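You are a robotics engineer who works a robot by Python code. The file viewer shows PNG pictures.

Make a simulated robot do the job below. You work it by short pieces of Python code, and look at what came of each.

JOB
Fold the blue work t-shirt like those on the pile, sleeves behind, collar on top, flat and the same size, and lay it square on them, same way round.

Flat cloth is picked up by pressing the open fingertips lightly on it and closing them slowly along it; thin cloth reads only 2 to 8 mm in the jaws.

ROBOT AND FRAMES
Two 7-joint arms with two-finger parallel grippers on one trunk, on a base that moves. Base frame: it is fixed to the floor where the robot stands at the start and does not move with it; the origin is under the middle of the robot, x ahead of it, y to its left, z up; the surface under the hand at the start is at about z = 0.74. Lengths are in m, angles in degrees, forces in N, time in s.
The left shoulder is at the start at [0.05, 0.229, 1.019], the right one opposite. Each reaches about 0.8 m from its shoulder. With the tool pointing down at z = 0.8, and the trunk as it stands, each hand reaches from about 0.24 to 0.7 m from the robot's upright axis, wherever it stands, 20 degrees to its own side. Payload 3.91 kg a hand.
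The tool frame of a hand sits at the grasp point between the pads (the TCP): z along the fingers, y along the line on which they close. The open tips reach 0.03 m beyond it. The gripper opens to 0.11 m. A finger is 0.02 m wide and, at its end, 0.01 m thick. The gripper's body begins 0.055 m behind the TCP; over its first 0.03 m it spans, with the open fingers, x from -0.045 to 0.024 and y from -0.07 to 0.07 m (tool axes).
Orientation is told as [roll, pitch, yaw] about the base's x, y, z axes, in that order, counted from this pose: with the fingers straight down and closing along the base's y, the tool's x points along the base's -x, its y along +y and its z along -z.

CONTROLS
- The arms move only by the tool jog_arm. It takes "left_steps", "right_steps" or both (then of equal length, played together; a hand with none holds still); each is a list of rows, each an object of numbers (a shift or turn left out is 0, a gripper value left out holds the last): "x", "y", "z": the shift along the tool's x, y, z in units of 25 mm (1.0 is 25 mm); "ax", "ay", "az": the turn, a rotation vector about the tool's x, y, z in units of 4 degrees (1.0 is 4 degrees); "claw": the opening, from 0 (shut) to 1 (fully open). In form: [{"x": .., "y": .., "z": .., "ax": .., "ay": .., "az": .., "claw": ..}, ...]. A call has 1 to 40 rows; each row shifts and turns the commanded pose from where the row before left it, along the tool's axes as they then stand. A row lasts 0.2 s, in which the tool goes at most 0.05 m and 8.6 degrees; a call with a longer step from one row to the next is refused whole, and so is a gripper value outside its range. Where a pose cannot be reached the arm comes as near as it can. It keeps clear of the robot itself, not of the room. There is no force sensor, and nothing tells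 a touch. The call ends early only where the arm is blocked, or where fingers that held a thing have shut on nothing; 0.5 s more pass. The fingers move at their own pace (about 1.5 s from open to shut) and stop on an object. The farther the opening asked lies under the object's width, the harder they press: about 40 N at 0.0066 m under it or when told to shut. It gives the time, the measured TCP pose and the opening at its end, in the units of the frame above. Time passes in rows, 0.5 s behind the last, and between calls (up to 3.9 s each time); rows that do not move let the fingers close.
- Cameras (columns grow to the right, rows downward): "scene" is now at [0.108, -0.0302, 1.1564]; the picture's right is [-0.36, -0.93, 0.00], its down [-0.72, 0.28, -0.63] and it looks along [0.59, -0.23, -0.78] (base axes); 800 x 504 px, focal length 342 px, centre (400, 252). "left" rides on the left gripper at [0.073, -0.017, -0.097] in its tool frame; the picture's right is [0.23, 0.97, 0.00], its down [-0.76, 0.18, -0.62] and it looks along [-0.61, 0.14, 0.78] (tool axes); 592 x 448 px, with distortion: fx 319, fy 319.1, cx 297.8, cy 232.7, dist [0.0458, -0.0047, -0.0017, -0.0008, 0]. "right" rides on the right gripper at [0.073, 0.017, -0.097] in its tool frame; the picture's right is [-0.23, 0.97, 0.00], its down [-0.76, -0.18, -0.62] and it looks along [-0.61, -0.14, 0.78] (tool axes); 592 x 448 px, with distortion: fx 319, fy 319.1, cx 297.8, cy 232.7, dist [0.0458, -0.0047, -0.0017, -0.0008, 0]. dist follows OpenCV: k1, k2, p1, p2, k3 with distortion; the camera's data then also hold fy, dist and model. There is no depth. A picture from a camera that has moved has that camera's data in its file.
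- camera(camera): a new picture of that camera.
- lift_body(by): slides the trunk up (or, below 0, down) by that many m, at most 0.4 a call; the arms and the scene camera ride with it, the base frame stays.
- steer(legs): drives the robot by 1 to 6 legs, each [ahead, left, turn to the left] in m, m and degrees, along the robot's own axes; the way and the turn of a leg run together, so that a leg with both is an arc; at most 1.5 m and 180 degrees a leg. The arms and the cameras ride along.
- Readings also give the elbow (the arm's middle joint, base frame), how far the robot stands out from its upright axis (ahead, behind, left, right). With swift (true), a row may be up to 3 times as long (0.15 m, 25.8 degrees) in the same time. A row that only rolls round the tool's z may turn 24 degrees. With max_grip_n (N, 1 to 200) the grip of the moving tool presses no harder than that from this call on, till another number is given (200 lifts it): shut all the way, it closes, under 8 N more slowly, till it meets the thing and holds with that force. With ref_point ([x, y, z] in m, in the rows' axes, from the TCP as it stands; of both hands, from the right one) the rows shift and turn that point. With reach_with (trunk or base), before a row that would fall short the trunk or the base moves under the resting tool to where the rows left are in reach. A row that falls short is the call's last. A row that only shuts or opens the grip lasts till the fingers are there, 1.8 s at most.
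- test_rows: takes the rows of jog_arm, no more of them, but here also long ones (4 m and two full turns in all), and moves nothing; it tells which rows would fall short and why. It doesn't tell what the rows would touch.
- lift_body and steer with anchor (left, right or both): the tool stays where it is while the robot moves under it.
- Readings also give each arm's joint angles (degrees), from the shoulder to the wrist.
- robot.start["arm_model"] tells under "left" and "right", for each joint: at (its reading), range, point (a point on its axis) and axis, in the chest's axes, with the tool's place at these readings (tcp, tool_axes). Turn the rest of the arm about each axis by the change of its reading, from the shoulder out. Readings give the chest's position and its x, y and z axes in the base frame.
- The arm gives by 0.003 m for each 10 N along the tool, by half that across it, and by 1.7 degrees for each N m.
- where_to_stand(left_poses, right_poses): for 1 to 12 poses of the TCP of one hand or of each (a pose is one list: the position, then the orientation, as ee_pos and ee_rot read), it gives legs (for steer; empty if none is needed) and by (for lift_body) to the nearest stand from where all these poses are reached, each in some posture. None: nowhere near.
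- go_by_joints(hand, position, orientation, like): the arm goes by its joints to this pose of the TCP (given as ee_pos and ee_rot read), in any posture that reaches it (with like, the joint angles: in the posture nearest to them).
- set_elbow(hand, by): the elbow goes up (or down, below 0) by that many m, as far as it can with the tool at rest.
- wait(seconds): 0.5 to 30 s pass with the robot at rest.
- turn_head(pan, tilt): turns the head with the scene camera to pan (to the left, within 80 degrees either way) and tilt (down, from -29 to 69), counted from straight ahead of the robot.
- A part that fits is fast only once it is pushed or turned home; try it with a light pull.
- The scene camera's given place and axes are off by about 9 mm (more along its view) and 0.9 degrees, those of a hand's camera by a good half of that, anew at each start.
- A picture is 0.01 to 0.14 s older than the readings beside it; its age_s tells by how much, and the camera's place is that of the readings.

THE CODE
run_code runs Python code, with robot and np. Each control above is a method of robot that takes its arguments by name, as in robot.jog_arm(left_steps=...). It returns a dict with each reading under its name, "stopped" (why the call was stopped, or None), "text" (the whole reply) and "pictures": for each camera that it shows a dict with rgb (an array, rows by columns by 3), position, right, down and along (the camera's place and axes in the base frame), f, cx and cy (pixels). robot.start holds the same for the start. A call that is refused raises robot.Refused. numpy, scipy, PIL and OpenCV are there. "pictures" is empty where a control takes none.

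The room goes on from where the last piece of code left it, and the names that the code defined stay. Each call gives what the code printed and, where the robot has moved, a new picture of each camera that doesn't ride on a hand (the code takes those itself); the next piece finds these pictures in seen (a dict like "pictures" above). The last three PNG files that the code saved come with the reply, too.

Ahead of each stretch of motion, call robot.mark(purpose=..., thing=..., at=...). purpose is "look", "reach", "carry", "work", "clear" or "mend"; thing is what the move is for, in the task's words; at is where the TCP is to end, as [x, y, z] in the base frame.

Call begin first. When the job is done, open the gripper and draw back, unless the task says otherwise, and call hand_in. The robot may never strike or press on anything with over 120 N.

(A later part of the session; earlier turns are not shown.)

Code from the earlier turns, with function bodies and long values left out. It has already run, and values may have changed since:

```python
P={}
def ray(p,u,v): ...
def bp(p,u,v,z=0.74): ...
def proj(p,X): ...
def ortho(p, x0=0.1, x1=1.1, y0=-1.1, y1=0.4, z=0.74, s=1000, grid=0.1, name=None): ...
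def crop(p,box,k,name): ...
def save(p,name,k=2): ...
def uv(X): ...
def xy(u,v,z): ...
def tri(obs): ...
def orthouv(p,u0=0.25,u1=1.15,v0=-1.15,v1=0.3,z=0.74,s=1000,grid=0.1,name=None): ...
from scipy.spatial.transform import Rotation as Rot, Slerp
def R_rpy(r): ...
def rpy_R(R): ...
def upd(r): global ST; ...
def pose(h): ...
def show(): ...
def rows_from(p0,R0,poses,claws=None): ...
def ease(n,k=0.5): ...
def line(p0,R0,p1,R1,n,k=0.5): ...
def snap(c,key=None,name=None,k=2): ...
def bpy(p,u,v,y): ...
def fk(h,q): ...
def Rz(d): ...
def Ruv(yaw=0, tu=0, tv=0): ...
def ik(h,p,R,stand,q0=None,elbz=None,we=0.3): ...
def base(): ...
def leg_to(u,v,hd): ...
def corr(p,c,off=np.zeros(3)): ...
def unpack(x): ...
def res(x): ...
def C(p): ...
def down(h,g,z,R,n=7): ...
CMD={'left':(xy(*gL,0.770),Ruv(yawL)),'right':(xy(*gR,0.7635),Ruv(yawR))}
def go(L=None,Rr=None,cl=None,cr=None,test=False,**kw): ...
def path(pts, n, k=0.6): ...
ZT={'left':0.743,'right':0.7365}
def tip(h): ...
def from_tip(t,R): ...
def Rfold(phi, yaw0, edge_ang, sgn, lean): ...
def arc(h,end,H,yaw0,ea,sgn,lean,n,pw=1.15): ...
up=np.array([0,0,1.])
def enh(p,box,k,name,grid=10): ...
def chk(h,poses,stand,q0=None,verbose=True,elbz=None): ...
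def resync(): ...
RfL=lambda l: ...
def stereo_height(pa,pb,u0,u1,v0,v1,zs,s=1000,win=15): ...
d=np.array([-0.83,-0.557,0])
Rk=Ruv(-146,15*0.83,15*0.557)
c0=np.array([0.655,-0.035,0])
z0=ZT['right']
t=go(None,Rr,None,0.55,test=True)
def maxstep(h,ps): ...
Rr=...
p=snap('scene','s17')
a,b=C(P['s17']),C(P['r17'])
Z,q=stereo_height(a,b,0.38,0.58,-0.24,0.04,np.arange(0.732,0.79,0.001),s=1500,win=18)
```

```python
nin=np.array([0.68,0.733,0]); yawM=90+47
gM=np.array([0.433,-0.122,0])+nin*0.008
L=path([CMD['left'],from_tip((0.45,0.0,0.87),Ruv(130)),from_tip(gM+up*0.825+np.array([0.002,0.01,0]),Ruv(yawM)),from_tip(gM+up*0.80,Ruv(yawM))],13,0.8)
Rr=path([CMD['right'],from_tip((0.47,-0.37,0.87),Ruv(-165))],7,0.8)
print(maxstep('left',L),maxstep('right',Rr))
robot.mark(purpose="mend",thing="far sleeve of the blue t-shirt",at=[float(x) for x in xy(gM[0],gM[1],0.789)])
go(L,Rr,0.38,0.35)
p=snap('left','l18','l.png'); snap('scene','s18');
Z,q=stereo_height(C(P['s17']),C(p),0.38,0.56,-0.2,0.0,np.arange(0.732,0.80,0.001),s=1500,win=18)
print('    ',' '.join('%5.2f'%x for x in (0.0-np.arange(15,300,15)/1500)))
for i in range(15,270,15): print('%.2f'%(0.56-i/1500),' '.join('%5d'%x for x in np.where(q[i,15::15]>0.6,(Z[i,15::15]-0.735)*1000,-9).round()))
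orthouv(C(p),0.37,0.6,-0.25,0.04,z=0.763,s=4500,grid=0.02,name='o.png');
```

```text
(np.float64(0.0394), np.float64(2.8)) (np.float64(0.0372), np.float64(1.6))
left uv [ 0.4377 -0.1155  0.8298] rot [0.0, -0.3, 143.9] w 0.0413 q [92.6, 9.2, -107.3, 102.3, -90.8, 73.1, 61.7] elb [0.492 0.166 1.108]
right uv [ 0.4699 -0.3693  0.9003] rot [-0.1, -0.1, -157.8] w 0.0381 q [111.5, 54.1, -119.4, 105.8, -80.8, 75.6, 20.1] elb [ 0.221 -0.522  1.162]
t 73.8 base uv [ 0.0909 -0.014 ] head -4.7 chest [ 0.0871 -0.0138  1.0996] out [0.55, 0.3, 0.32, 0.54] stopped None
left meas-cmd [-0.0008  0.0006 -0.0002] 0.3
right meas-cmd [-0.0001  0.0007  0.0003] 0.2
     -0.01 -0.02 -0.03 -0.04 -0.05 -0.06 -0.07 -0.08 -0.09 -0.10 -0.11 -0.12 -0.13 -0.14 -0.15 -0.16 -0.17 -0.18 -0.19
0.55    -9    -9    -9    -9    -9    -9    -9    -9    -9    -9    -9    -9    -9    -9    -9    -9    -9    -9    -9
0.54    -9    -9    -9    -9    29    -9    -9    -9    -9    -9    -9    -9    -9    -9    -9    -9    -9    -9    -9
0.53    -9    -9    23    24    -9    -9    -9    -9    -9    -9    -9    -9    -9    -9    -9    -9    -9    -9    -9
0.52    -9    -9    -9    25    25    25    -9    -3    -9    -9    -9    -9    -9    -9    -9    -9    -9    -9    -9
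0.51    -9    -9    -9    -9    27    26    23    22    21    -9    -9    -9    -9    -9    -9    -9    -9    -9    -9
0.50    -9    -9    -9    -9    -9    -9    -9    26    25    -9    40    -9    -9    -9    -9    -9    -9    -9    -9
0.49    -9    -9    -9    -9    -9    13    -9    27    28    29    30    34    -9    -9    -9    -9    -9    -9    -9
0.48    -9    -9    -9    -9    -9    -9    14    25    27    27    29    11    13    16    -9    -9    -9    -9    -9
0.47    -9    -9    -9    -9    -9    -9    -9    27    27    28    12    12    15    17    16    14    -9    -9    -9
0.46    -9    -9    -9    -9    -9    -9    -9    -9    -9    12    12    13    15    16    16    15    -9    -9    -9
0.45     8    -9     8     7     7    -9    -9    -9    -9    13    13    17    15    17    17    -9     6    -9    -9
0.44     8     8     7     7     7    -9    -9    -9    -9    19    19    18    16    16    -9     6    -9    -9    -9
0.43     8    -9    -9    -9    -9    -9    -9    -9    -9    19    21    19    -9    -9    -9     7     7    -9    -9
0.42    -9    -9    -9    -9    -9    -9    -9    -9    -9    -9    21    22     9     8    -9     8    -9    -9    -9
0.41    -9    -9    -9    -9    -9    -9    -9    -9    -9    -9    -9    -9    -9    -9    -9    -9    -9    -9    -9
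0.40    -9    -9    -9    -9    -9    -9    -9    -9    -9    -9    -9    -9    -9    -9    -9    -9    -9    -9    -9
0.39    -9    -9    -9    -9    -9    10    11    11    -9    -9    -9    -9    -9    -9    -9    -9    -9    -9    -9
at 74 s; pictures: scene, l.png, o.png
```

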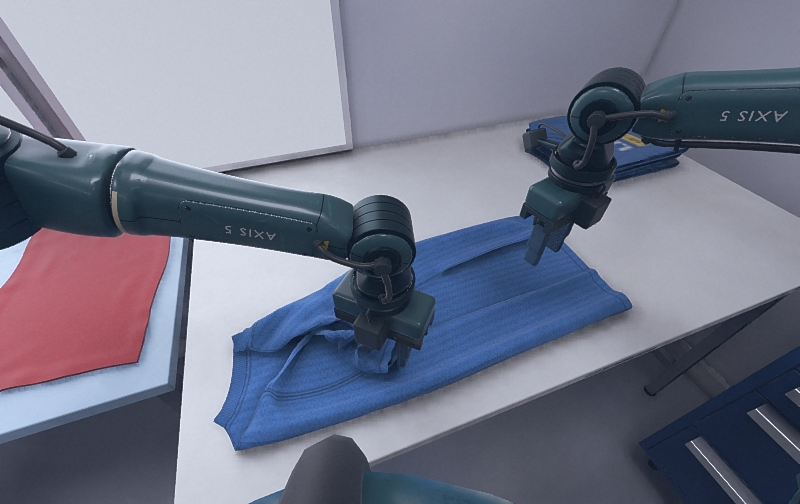

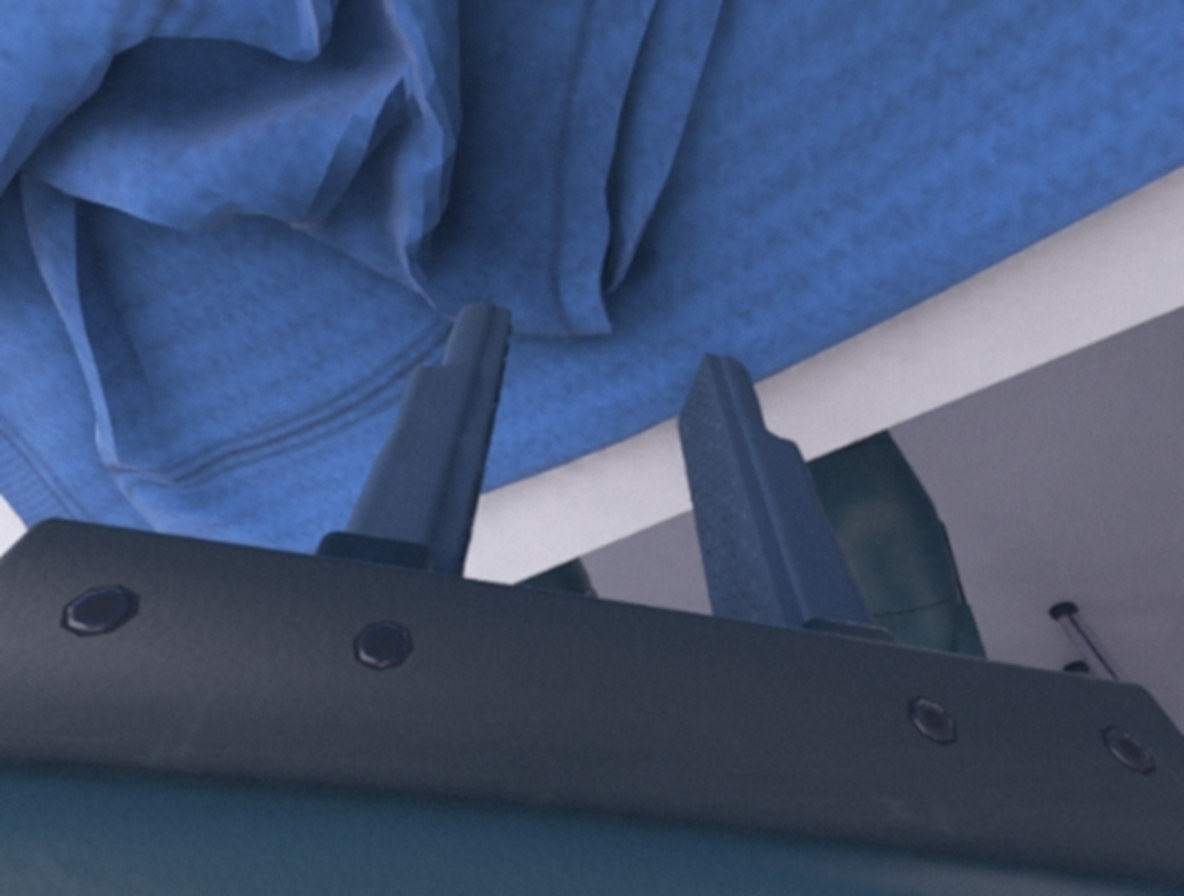

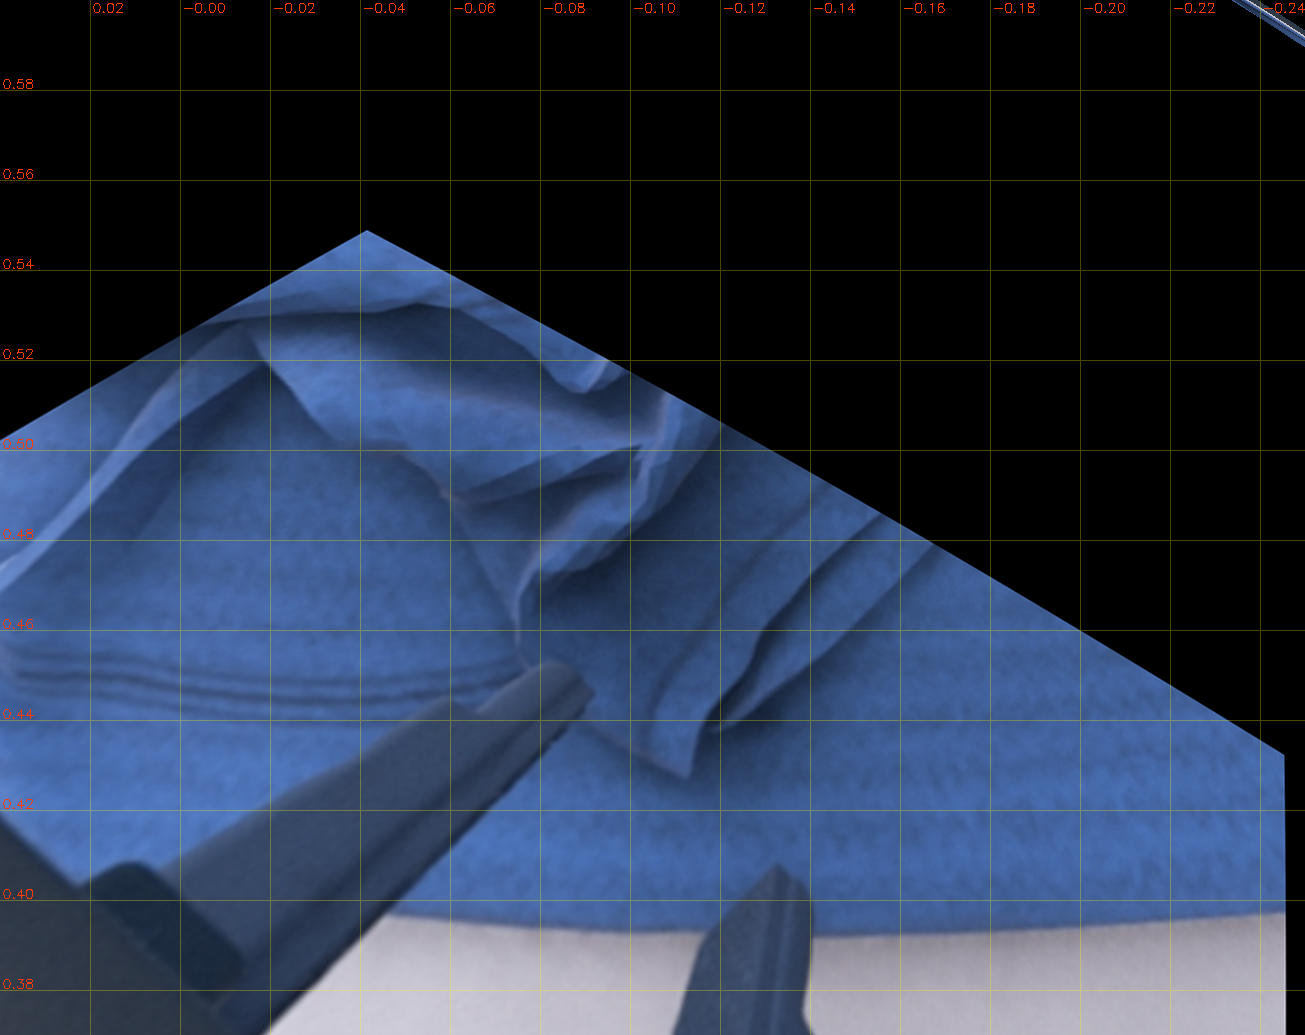

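```python
g=np.array([0.4455,-0.112,0.749]); RM=Ruv(yawM)
L=path([CMD['left'],from_tip(g+up*0.02,RM),from_tip(g,RM)],5,0.9); cl=[None]*5
for w in (0.034,0.027,0.02,0.013,0.006,0.0,0.0):
    L.append(from_tip(g-nin*(0.0413-max(w,0.003))/2,RM)); cl.append(w/0.11)
robot.mark(purpose="mend",thing="far sleeve of the blue t-shirt",at=[float(x) for x in L[-1][0]])
go(L,None,cl)
p=snap('left','l19','l.png'); p=snap('scene','s19'); enh(p,(250,270,470,420),6,'c.png')
```

```text
left uv [ 0.432  -0.1252  0.7793] rot [0.1, -0.1, 143.8] w 0.003 q [87.0, 6.2, -110.8, 98.2, -96.2, 69.5, 62.5] elb [0.489 0.151 1.076]
right uv [ 0.4698 -0.3693  0.9002] rot [-0.1, -0.1, -157.8] w 0.0381 q [111.5, 54.1, -119.4, 105.8, -80.8, 75.6, 20.1] elb [ 0.221 -0.522  1.162]
t 76.3 base uv [ 0.0909 -0.014 ] head -4.7 chest [ 0.0871 -0.0138  1.0996] out [0.55, 0.3, 0.3, 0.54] stopped None
left meas-cmd [-0.0005  0.0009  0.0003] 0.2
at 77 s; pictures: scene, l.png, c.png
```

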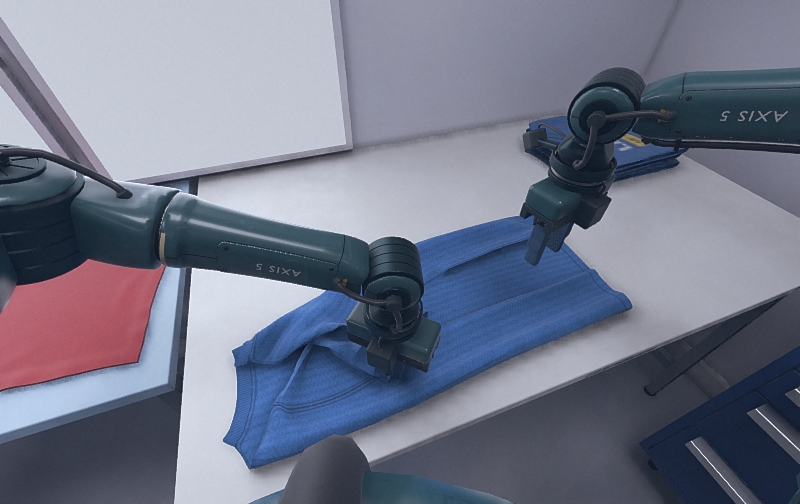

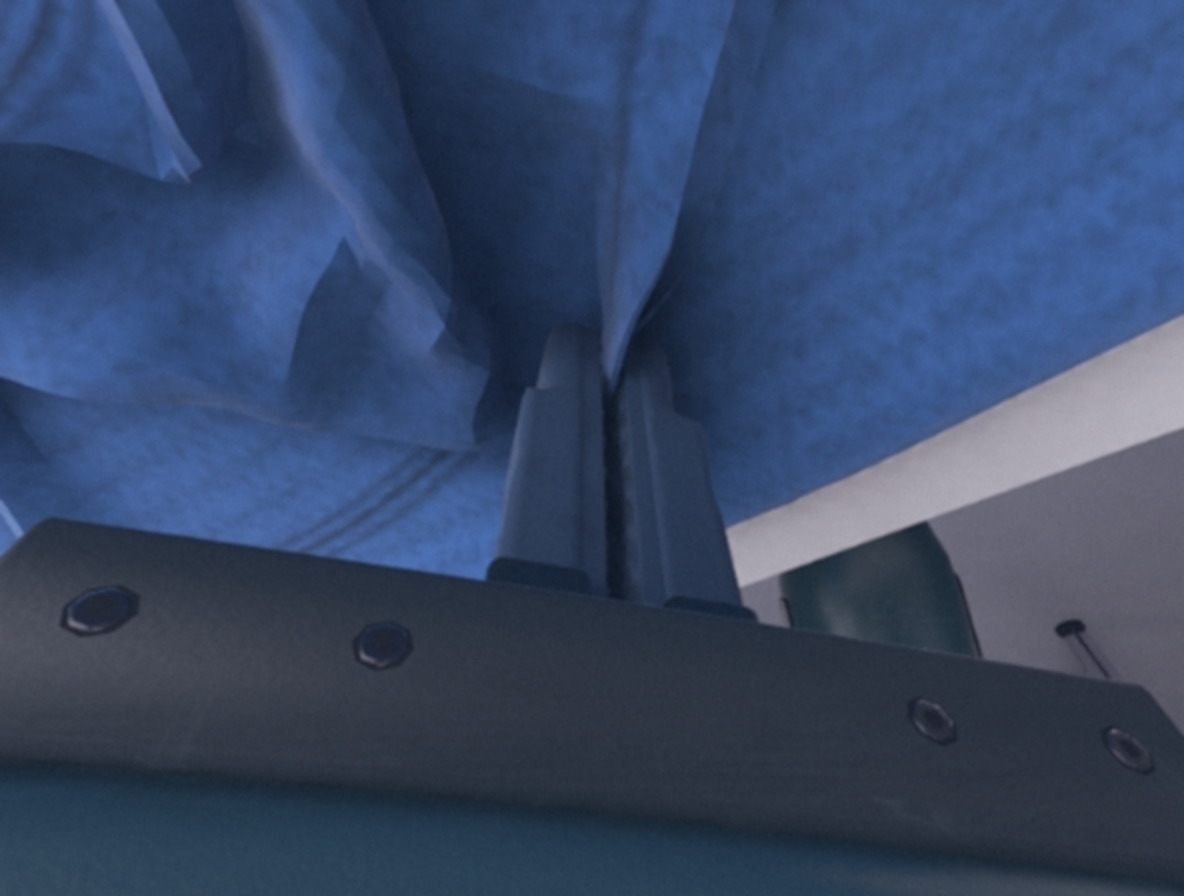

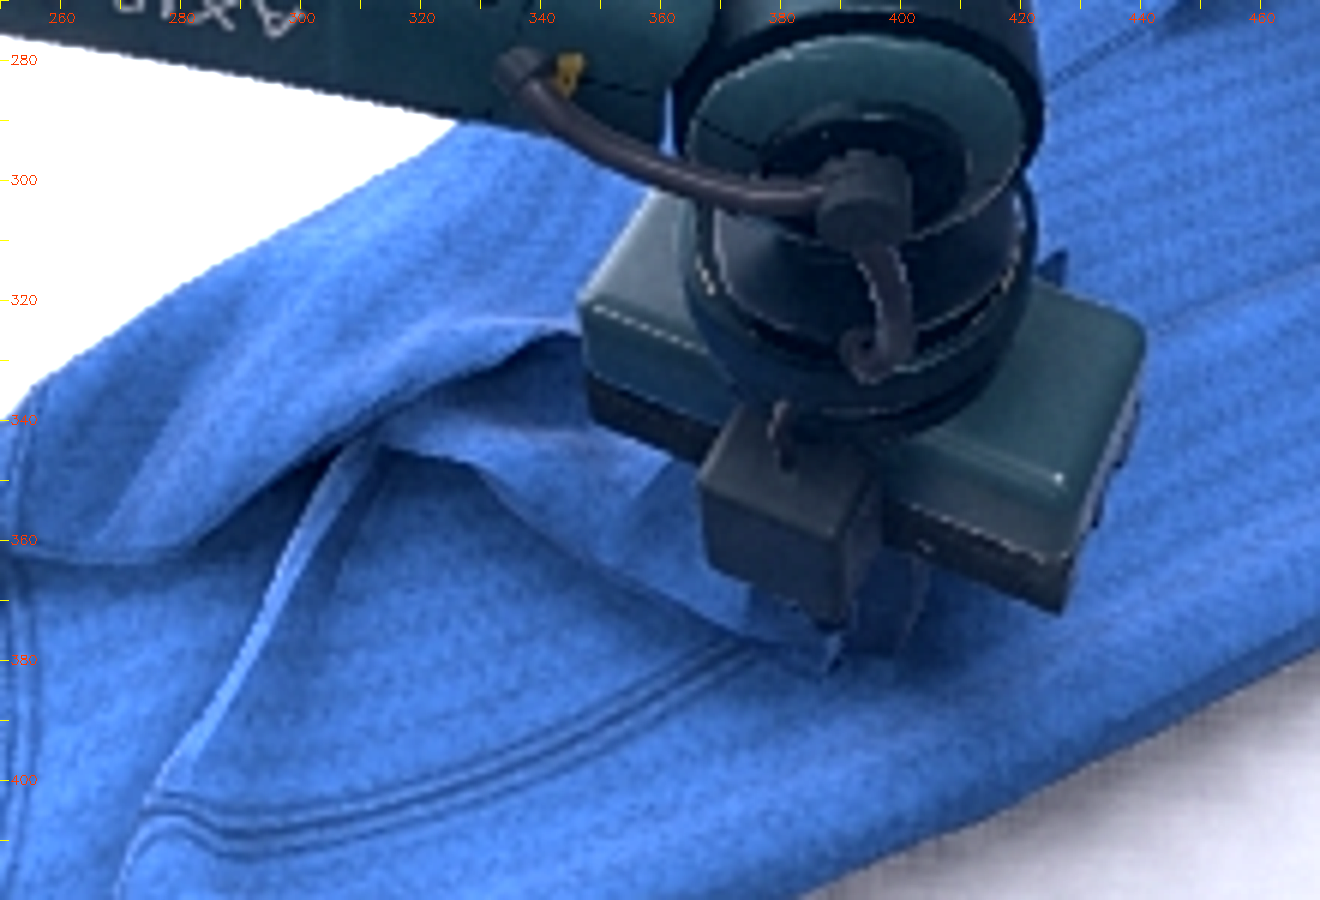

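```python
L=path([CMD['left'],from_tip((0.445,-0.122,0.785),Ruv(135)),from_tip((0.52,-0.105,0.875),Ruv(118)),from_tip((0.64,-0.08,0.935),Ruv(92,2,0)),from_tip((0.765,-0.06,0.915),Ruv(72,16,-3))],20,0.6)
print(maxstep('left',L))
t=go(L,None,test=True)
if 'every row' in t['text']:
    robot.mark(purpose="mend",thing="far sleeve of the blue t-shirt",at=[float(x) for x in L[-1][0]])
    go(L,None)
    snap('left','l20','l.png'); p=snap('scene','s20'); enh(p,(180,150,480,480),4,'c.png'); orthouv(C(p),0.3,0.85,-0.65,0.22,z=0.742,s=1800,grid=0.05,name='o.png');
```

```text
(np.float64(0.0286), np.float64(5.2))
every row is in reach
left uv [ 0.756  -0.0581  0.944 ] rot [-16.1, -2.3, 79.4] w 0.003 q [96.3, 8.7, -99.0, 46.0, -90.3, 75.9, -57.9] elb [0.491 0.163 1.131]
right uv [ 0.4699 -0.3693  0.9003] rot [-0.1, -0.1, -157.8] w 0.0381 q [112.4, 53.7, -120.7, 105.8, -80.4, 74.8, 20.0] elb [ 0.221 -0.521  1.166]
t 80.9 base uv [ 0.0909 -0.014 ] head -4.7 chest [ 0.0871 -0.0138  1.1001] out [0.7, 0.3, 0.32, 0.54] stopped None
left meas-cmd [-0.0008  0.0004  0.0002] 0.3
at 81 s; pictures: scene, l.png, c.png, o.png
```

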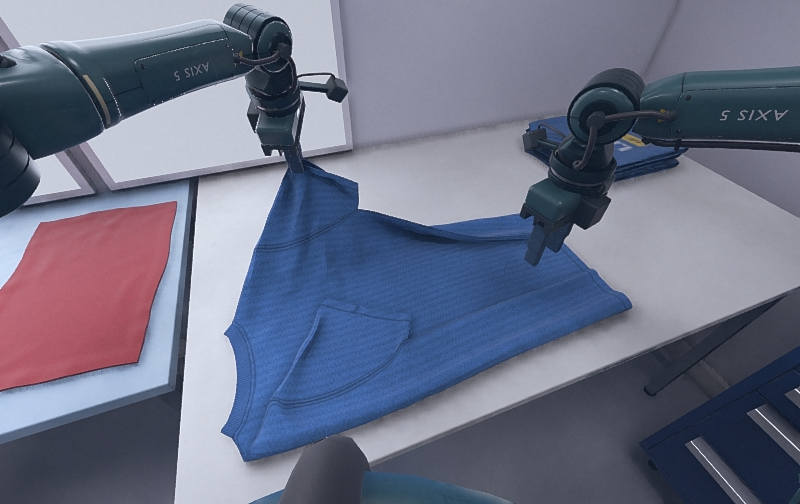

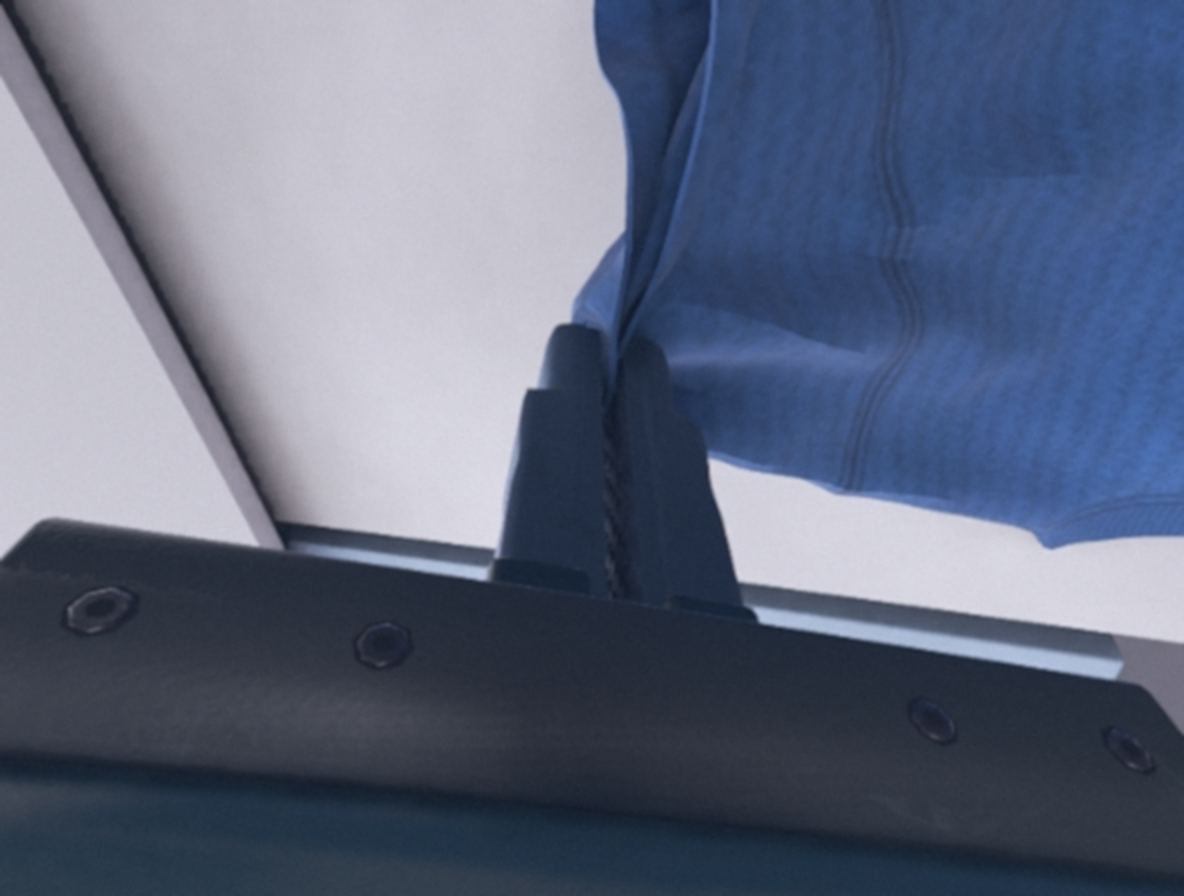

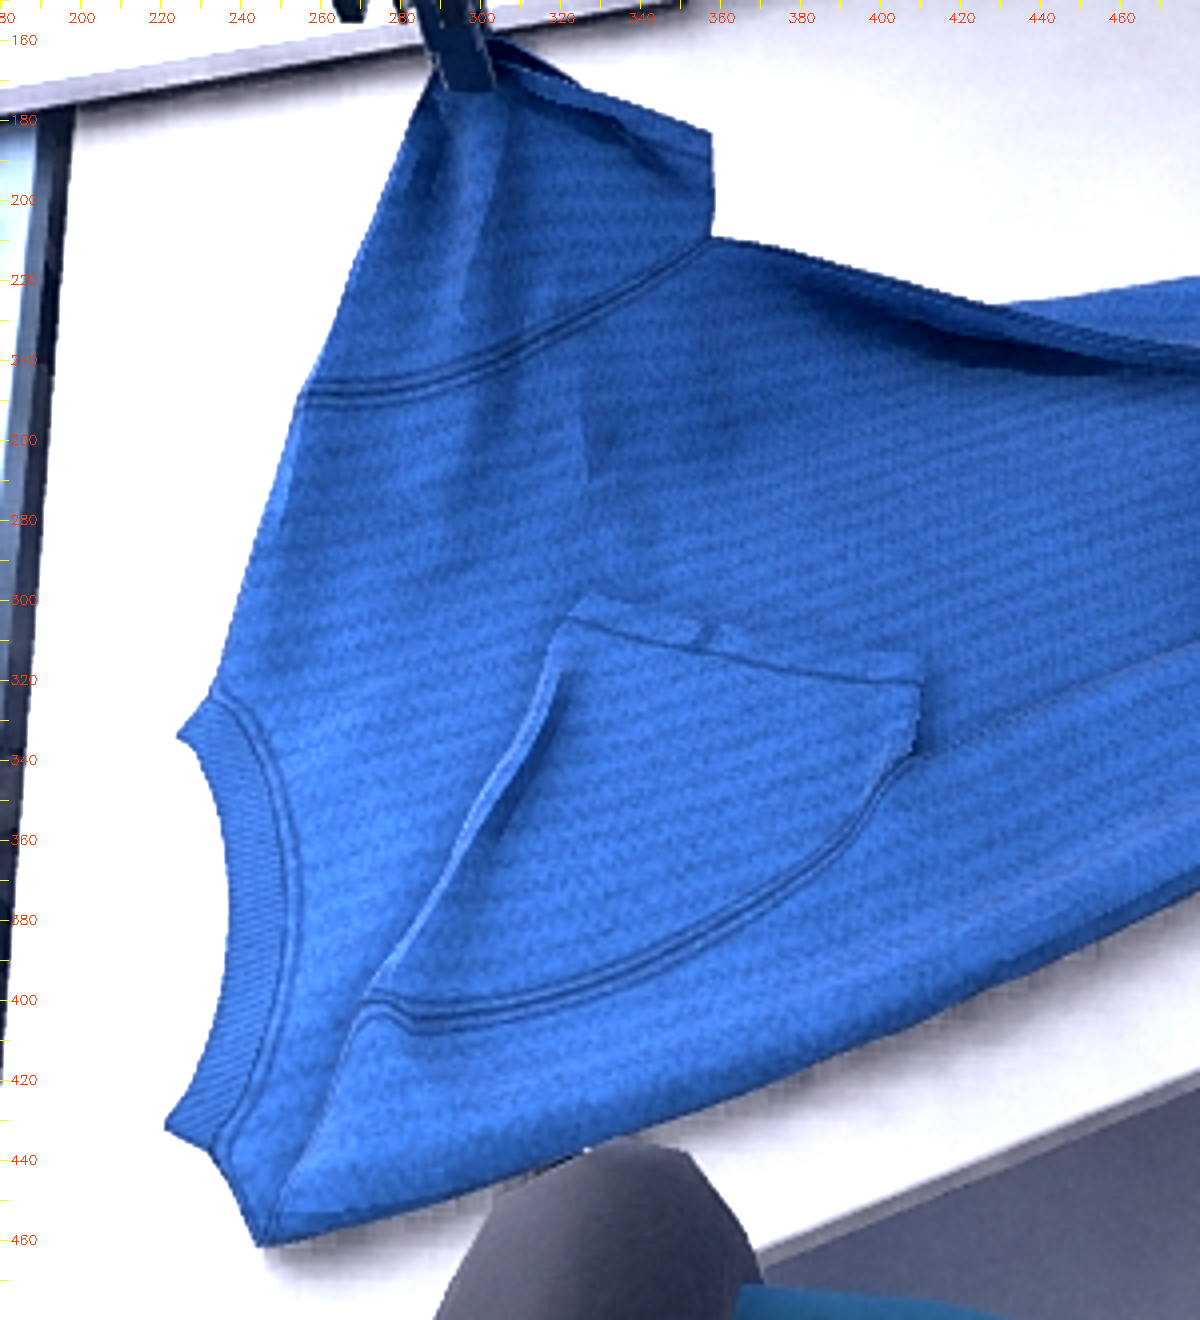

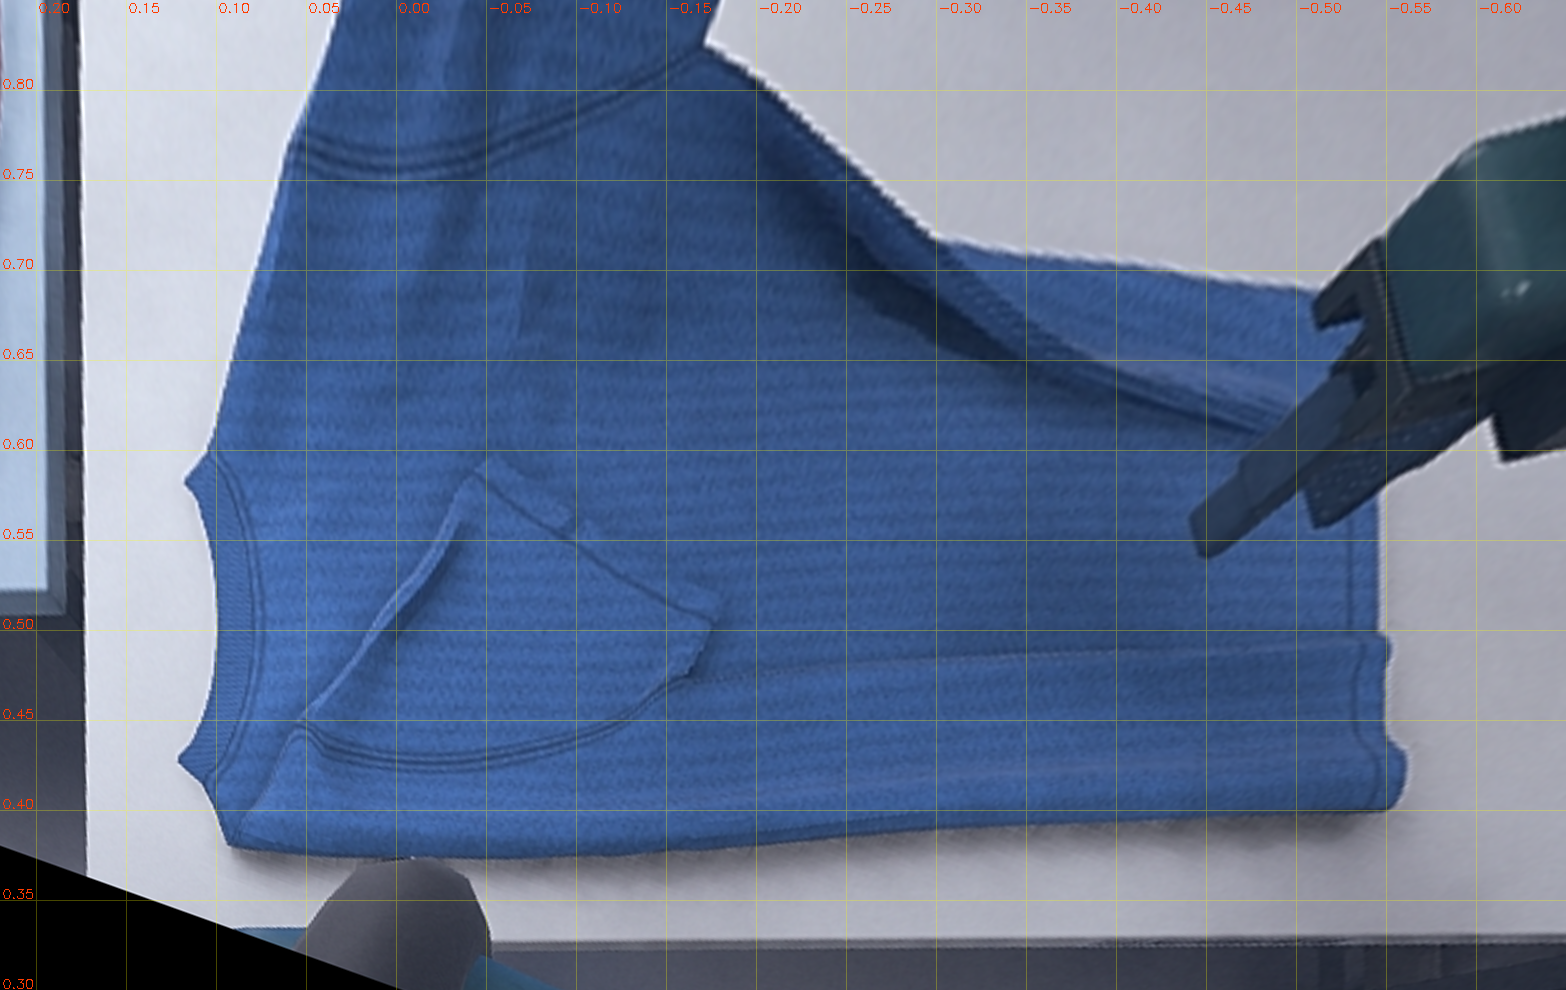

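```python
m=0.659; r_=0.197; pts=[CMD['left']]
for ph,rr,ln in ((85,0.192,0),(110,0.186,6),(135,0.186,15),(158,0.19,26),(172.5,0.197,34)):
    a=np.radians(ph); R=Rfold(ph if ph<170 else 180,57,-33,-1,ln)
    if ph==85: R=Slerp([0,1],Rot.from_matrix([CMD['left'][1],R]))(0.7).as_matrix()
    pts.append(from_tip((m+rr*np.cos(a),-0.054,ZT['left']+rr*np.sin(a)),R))
L=path(pts,22,0.6); print(maxstep('left',L),tip('left'),uv(L[-1][0]+L[-1][1][:,2]*0.03))
t=go(L,None,test=True)
if 'every row' in t['text']:
    robot.mark(purpose="mend",thing="far sleeve of the blue t-shirt",at=[float(x) for x in L[-1][0]])
    go(L,None)
    snap('left','l21','l.png'); p=snap('scene','s21'); enh(p,(180,200,480,480),4,'c.png'); orthouv(C(p),0.3,0.85,-0.65,0.22,z=0.745,s=1800,grid=0.05,name='o.png');
```

```text
(np.float64(0.0252), np.float64(5.4)) [ 0.765 -0.06   0.915] [ 0.46368536 -0.054       0.76871366]
every row is in reach
left uv [ 0.449  -0.0631  0.7929] rot [-33.9, -0.2, 130.1] w 0.003 q [93.7, -2.8, -121.9, 106.7, -109.4, 89.7, 68.9] elb [0.479 0.104 1.11 ]
right uv [ 0.4698 -0.3693  0.9002] rot [-0.1, -0.1, -157.8] w 0.0381 q [112.3, 53.7, -120.8, 105.8, -80.4, 74.7, 20.0] elb [ 0.222 -0.521  1.166]
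t 86.2 base uv [ 0.0909 -0.014 ] head -4.7 chest [ 0.0873 -0.0137  1.1009] out [0.55, 0.3, 0.3, 0.54] stopped None
left meas-cmd [-0.0007  0.0001 -0.0007] 0.2
at 87 s; pictures: scene, l.png, c.png, o.png
```

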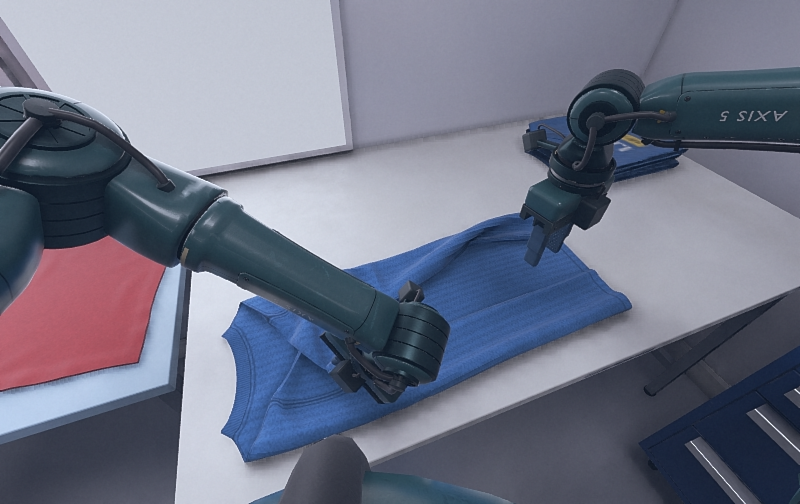

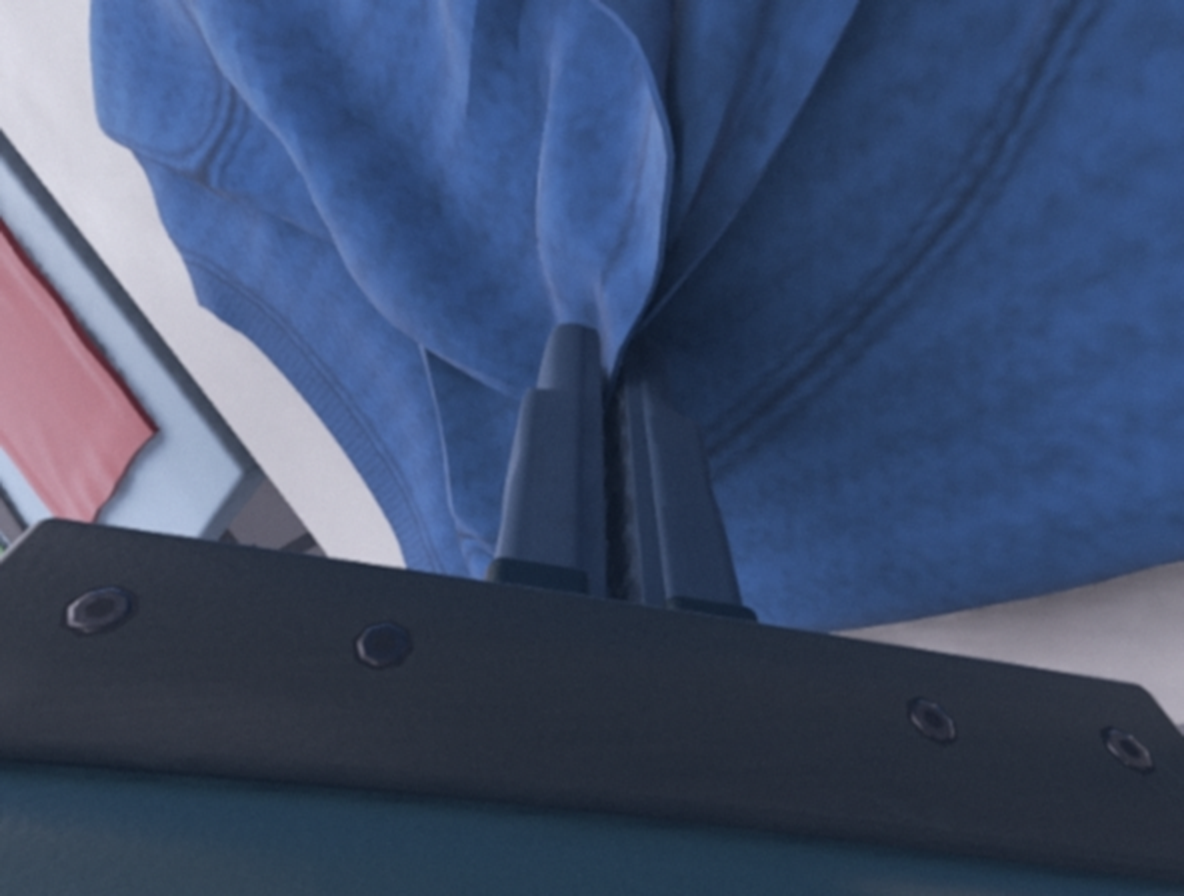

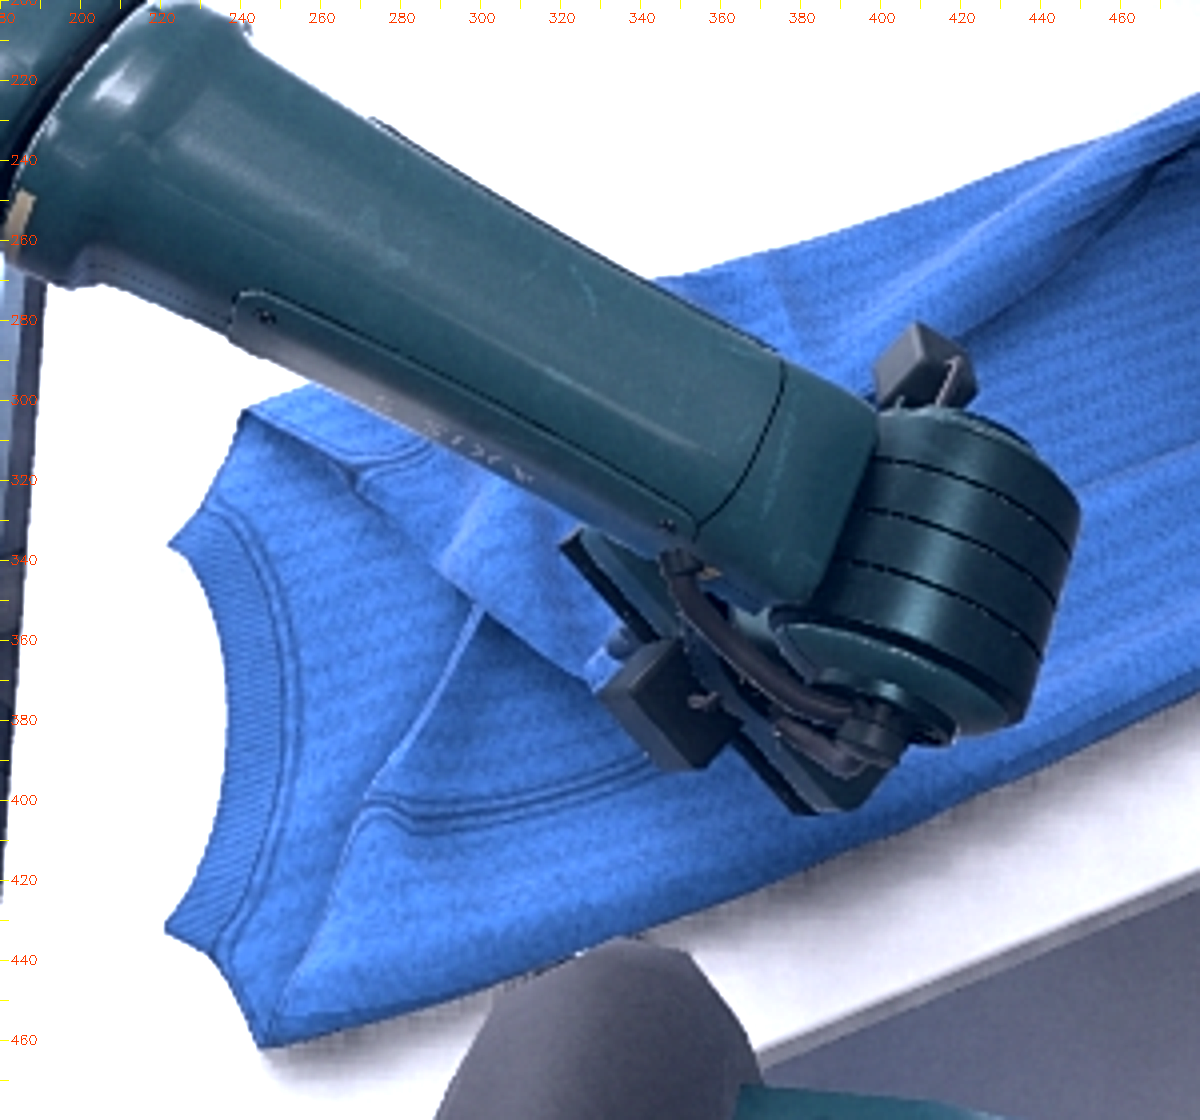

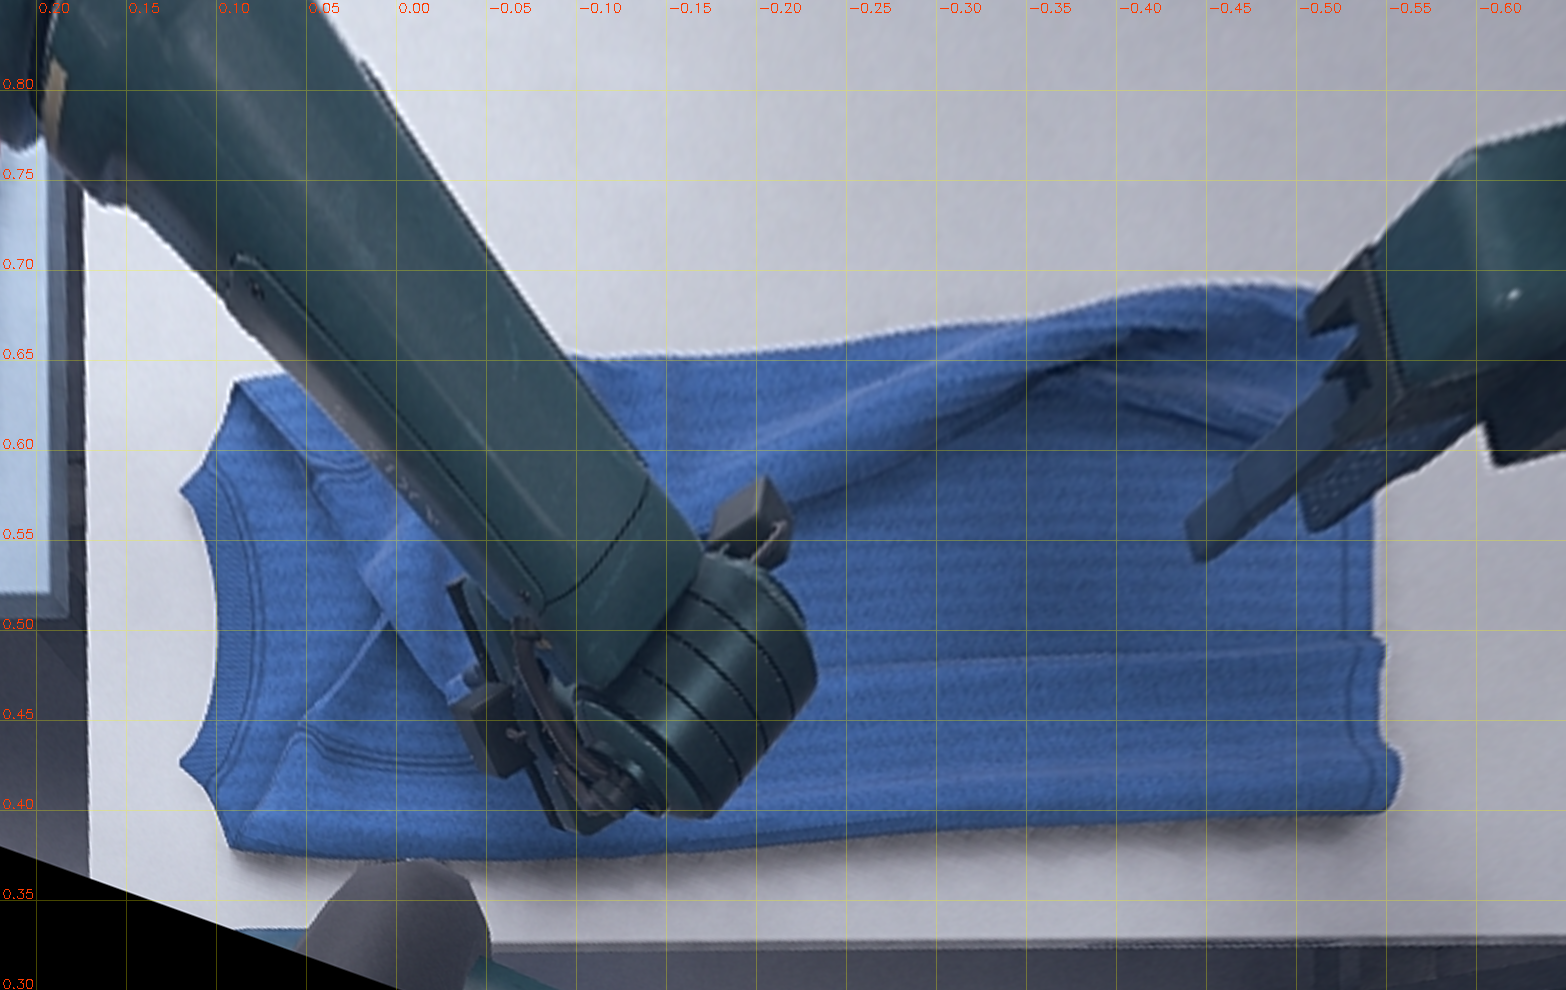

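```python
p0,R0=CMD['left']; tL=tip('left')
L=[CMD['left']]*2+path([CMD['left'],(p0-R0[:,2]*0.04,R0),from_tip((0.45,-0.05,0.86),Ruv(130,15,10)),from_tip((0.56,0.12,0.88),Ruv(150,0,0))],12,0.7)
print(maxstep('left',L))
robot.mark(purpose="clear",thing="far sleeve of the blue t-shirt",at=[float(x) for x in L[-1][0]])
go(L,None,[0.12,0.2])
snap('left','l22','l.png'); p=snap('scene','s22'); enh(p,(200,190,640,470),3,'c.png'); orthouv(C(p),0.3,0.85,-0.65,0.22,z=0.745,s=1800,grid=0.05,name='o.png');
```

```text
(np.float64(0.037), np.float64(7.1))
left uv [0.5596 0.1213 0.9102] rot [0.1, 0.0, 157.1] w 0.0221 q [101.8, 52.9, -104.7, 109.7, -85.0, 82.6, 37.6] elb [0.428 0.389 1.136]
right uv [ 0.4698 -0.3695  0.9002] rot [-0.1, -0.1, -157.8] w 0.0381 q [112.4, 53.7, -120.7, 105.8, -80.3, 74.9, 20.0] elb [ 0.221 -0.522  1.166]
t 90.5 base uv [ 0.0909 -0.014 ] head -4.7 chest [ 0.0873 -0.0139  1.1   ] out [0.55, 0.3, 0.53, 0.54] stopped None
left meas-cmd [-0.0004  0.0013  0.0002] 0.1
at 91 s; pictures: scene, l.png, c.png, o.png
```

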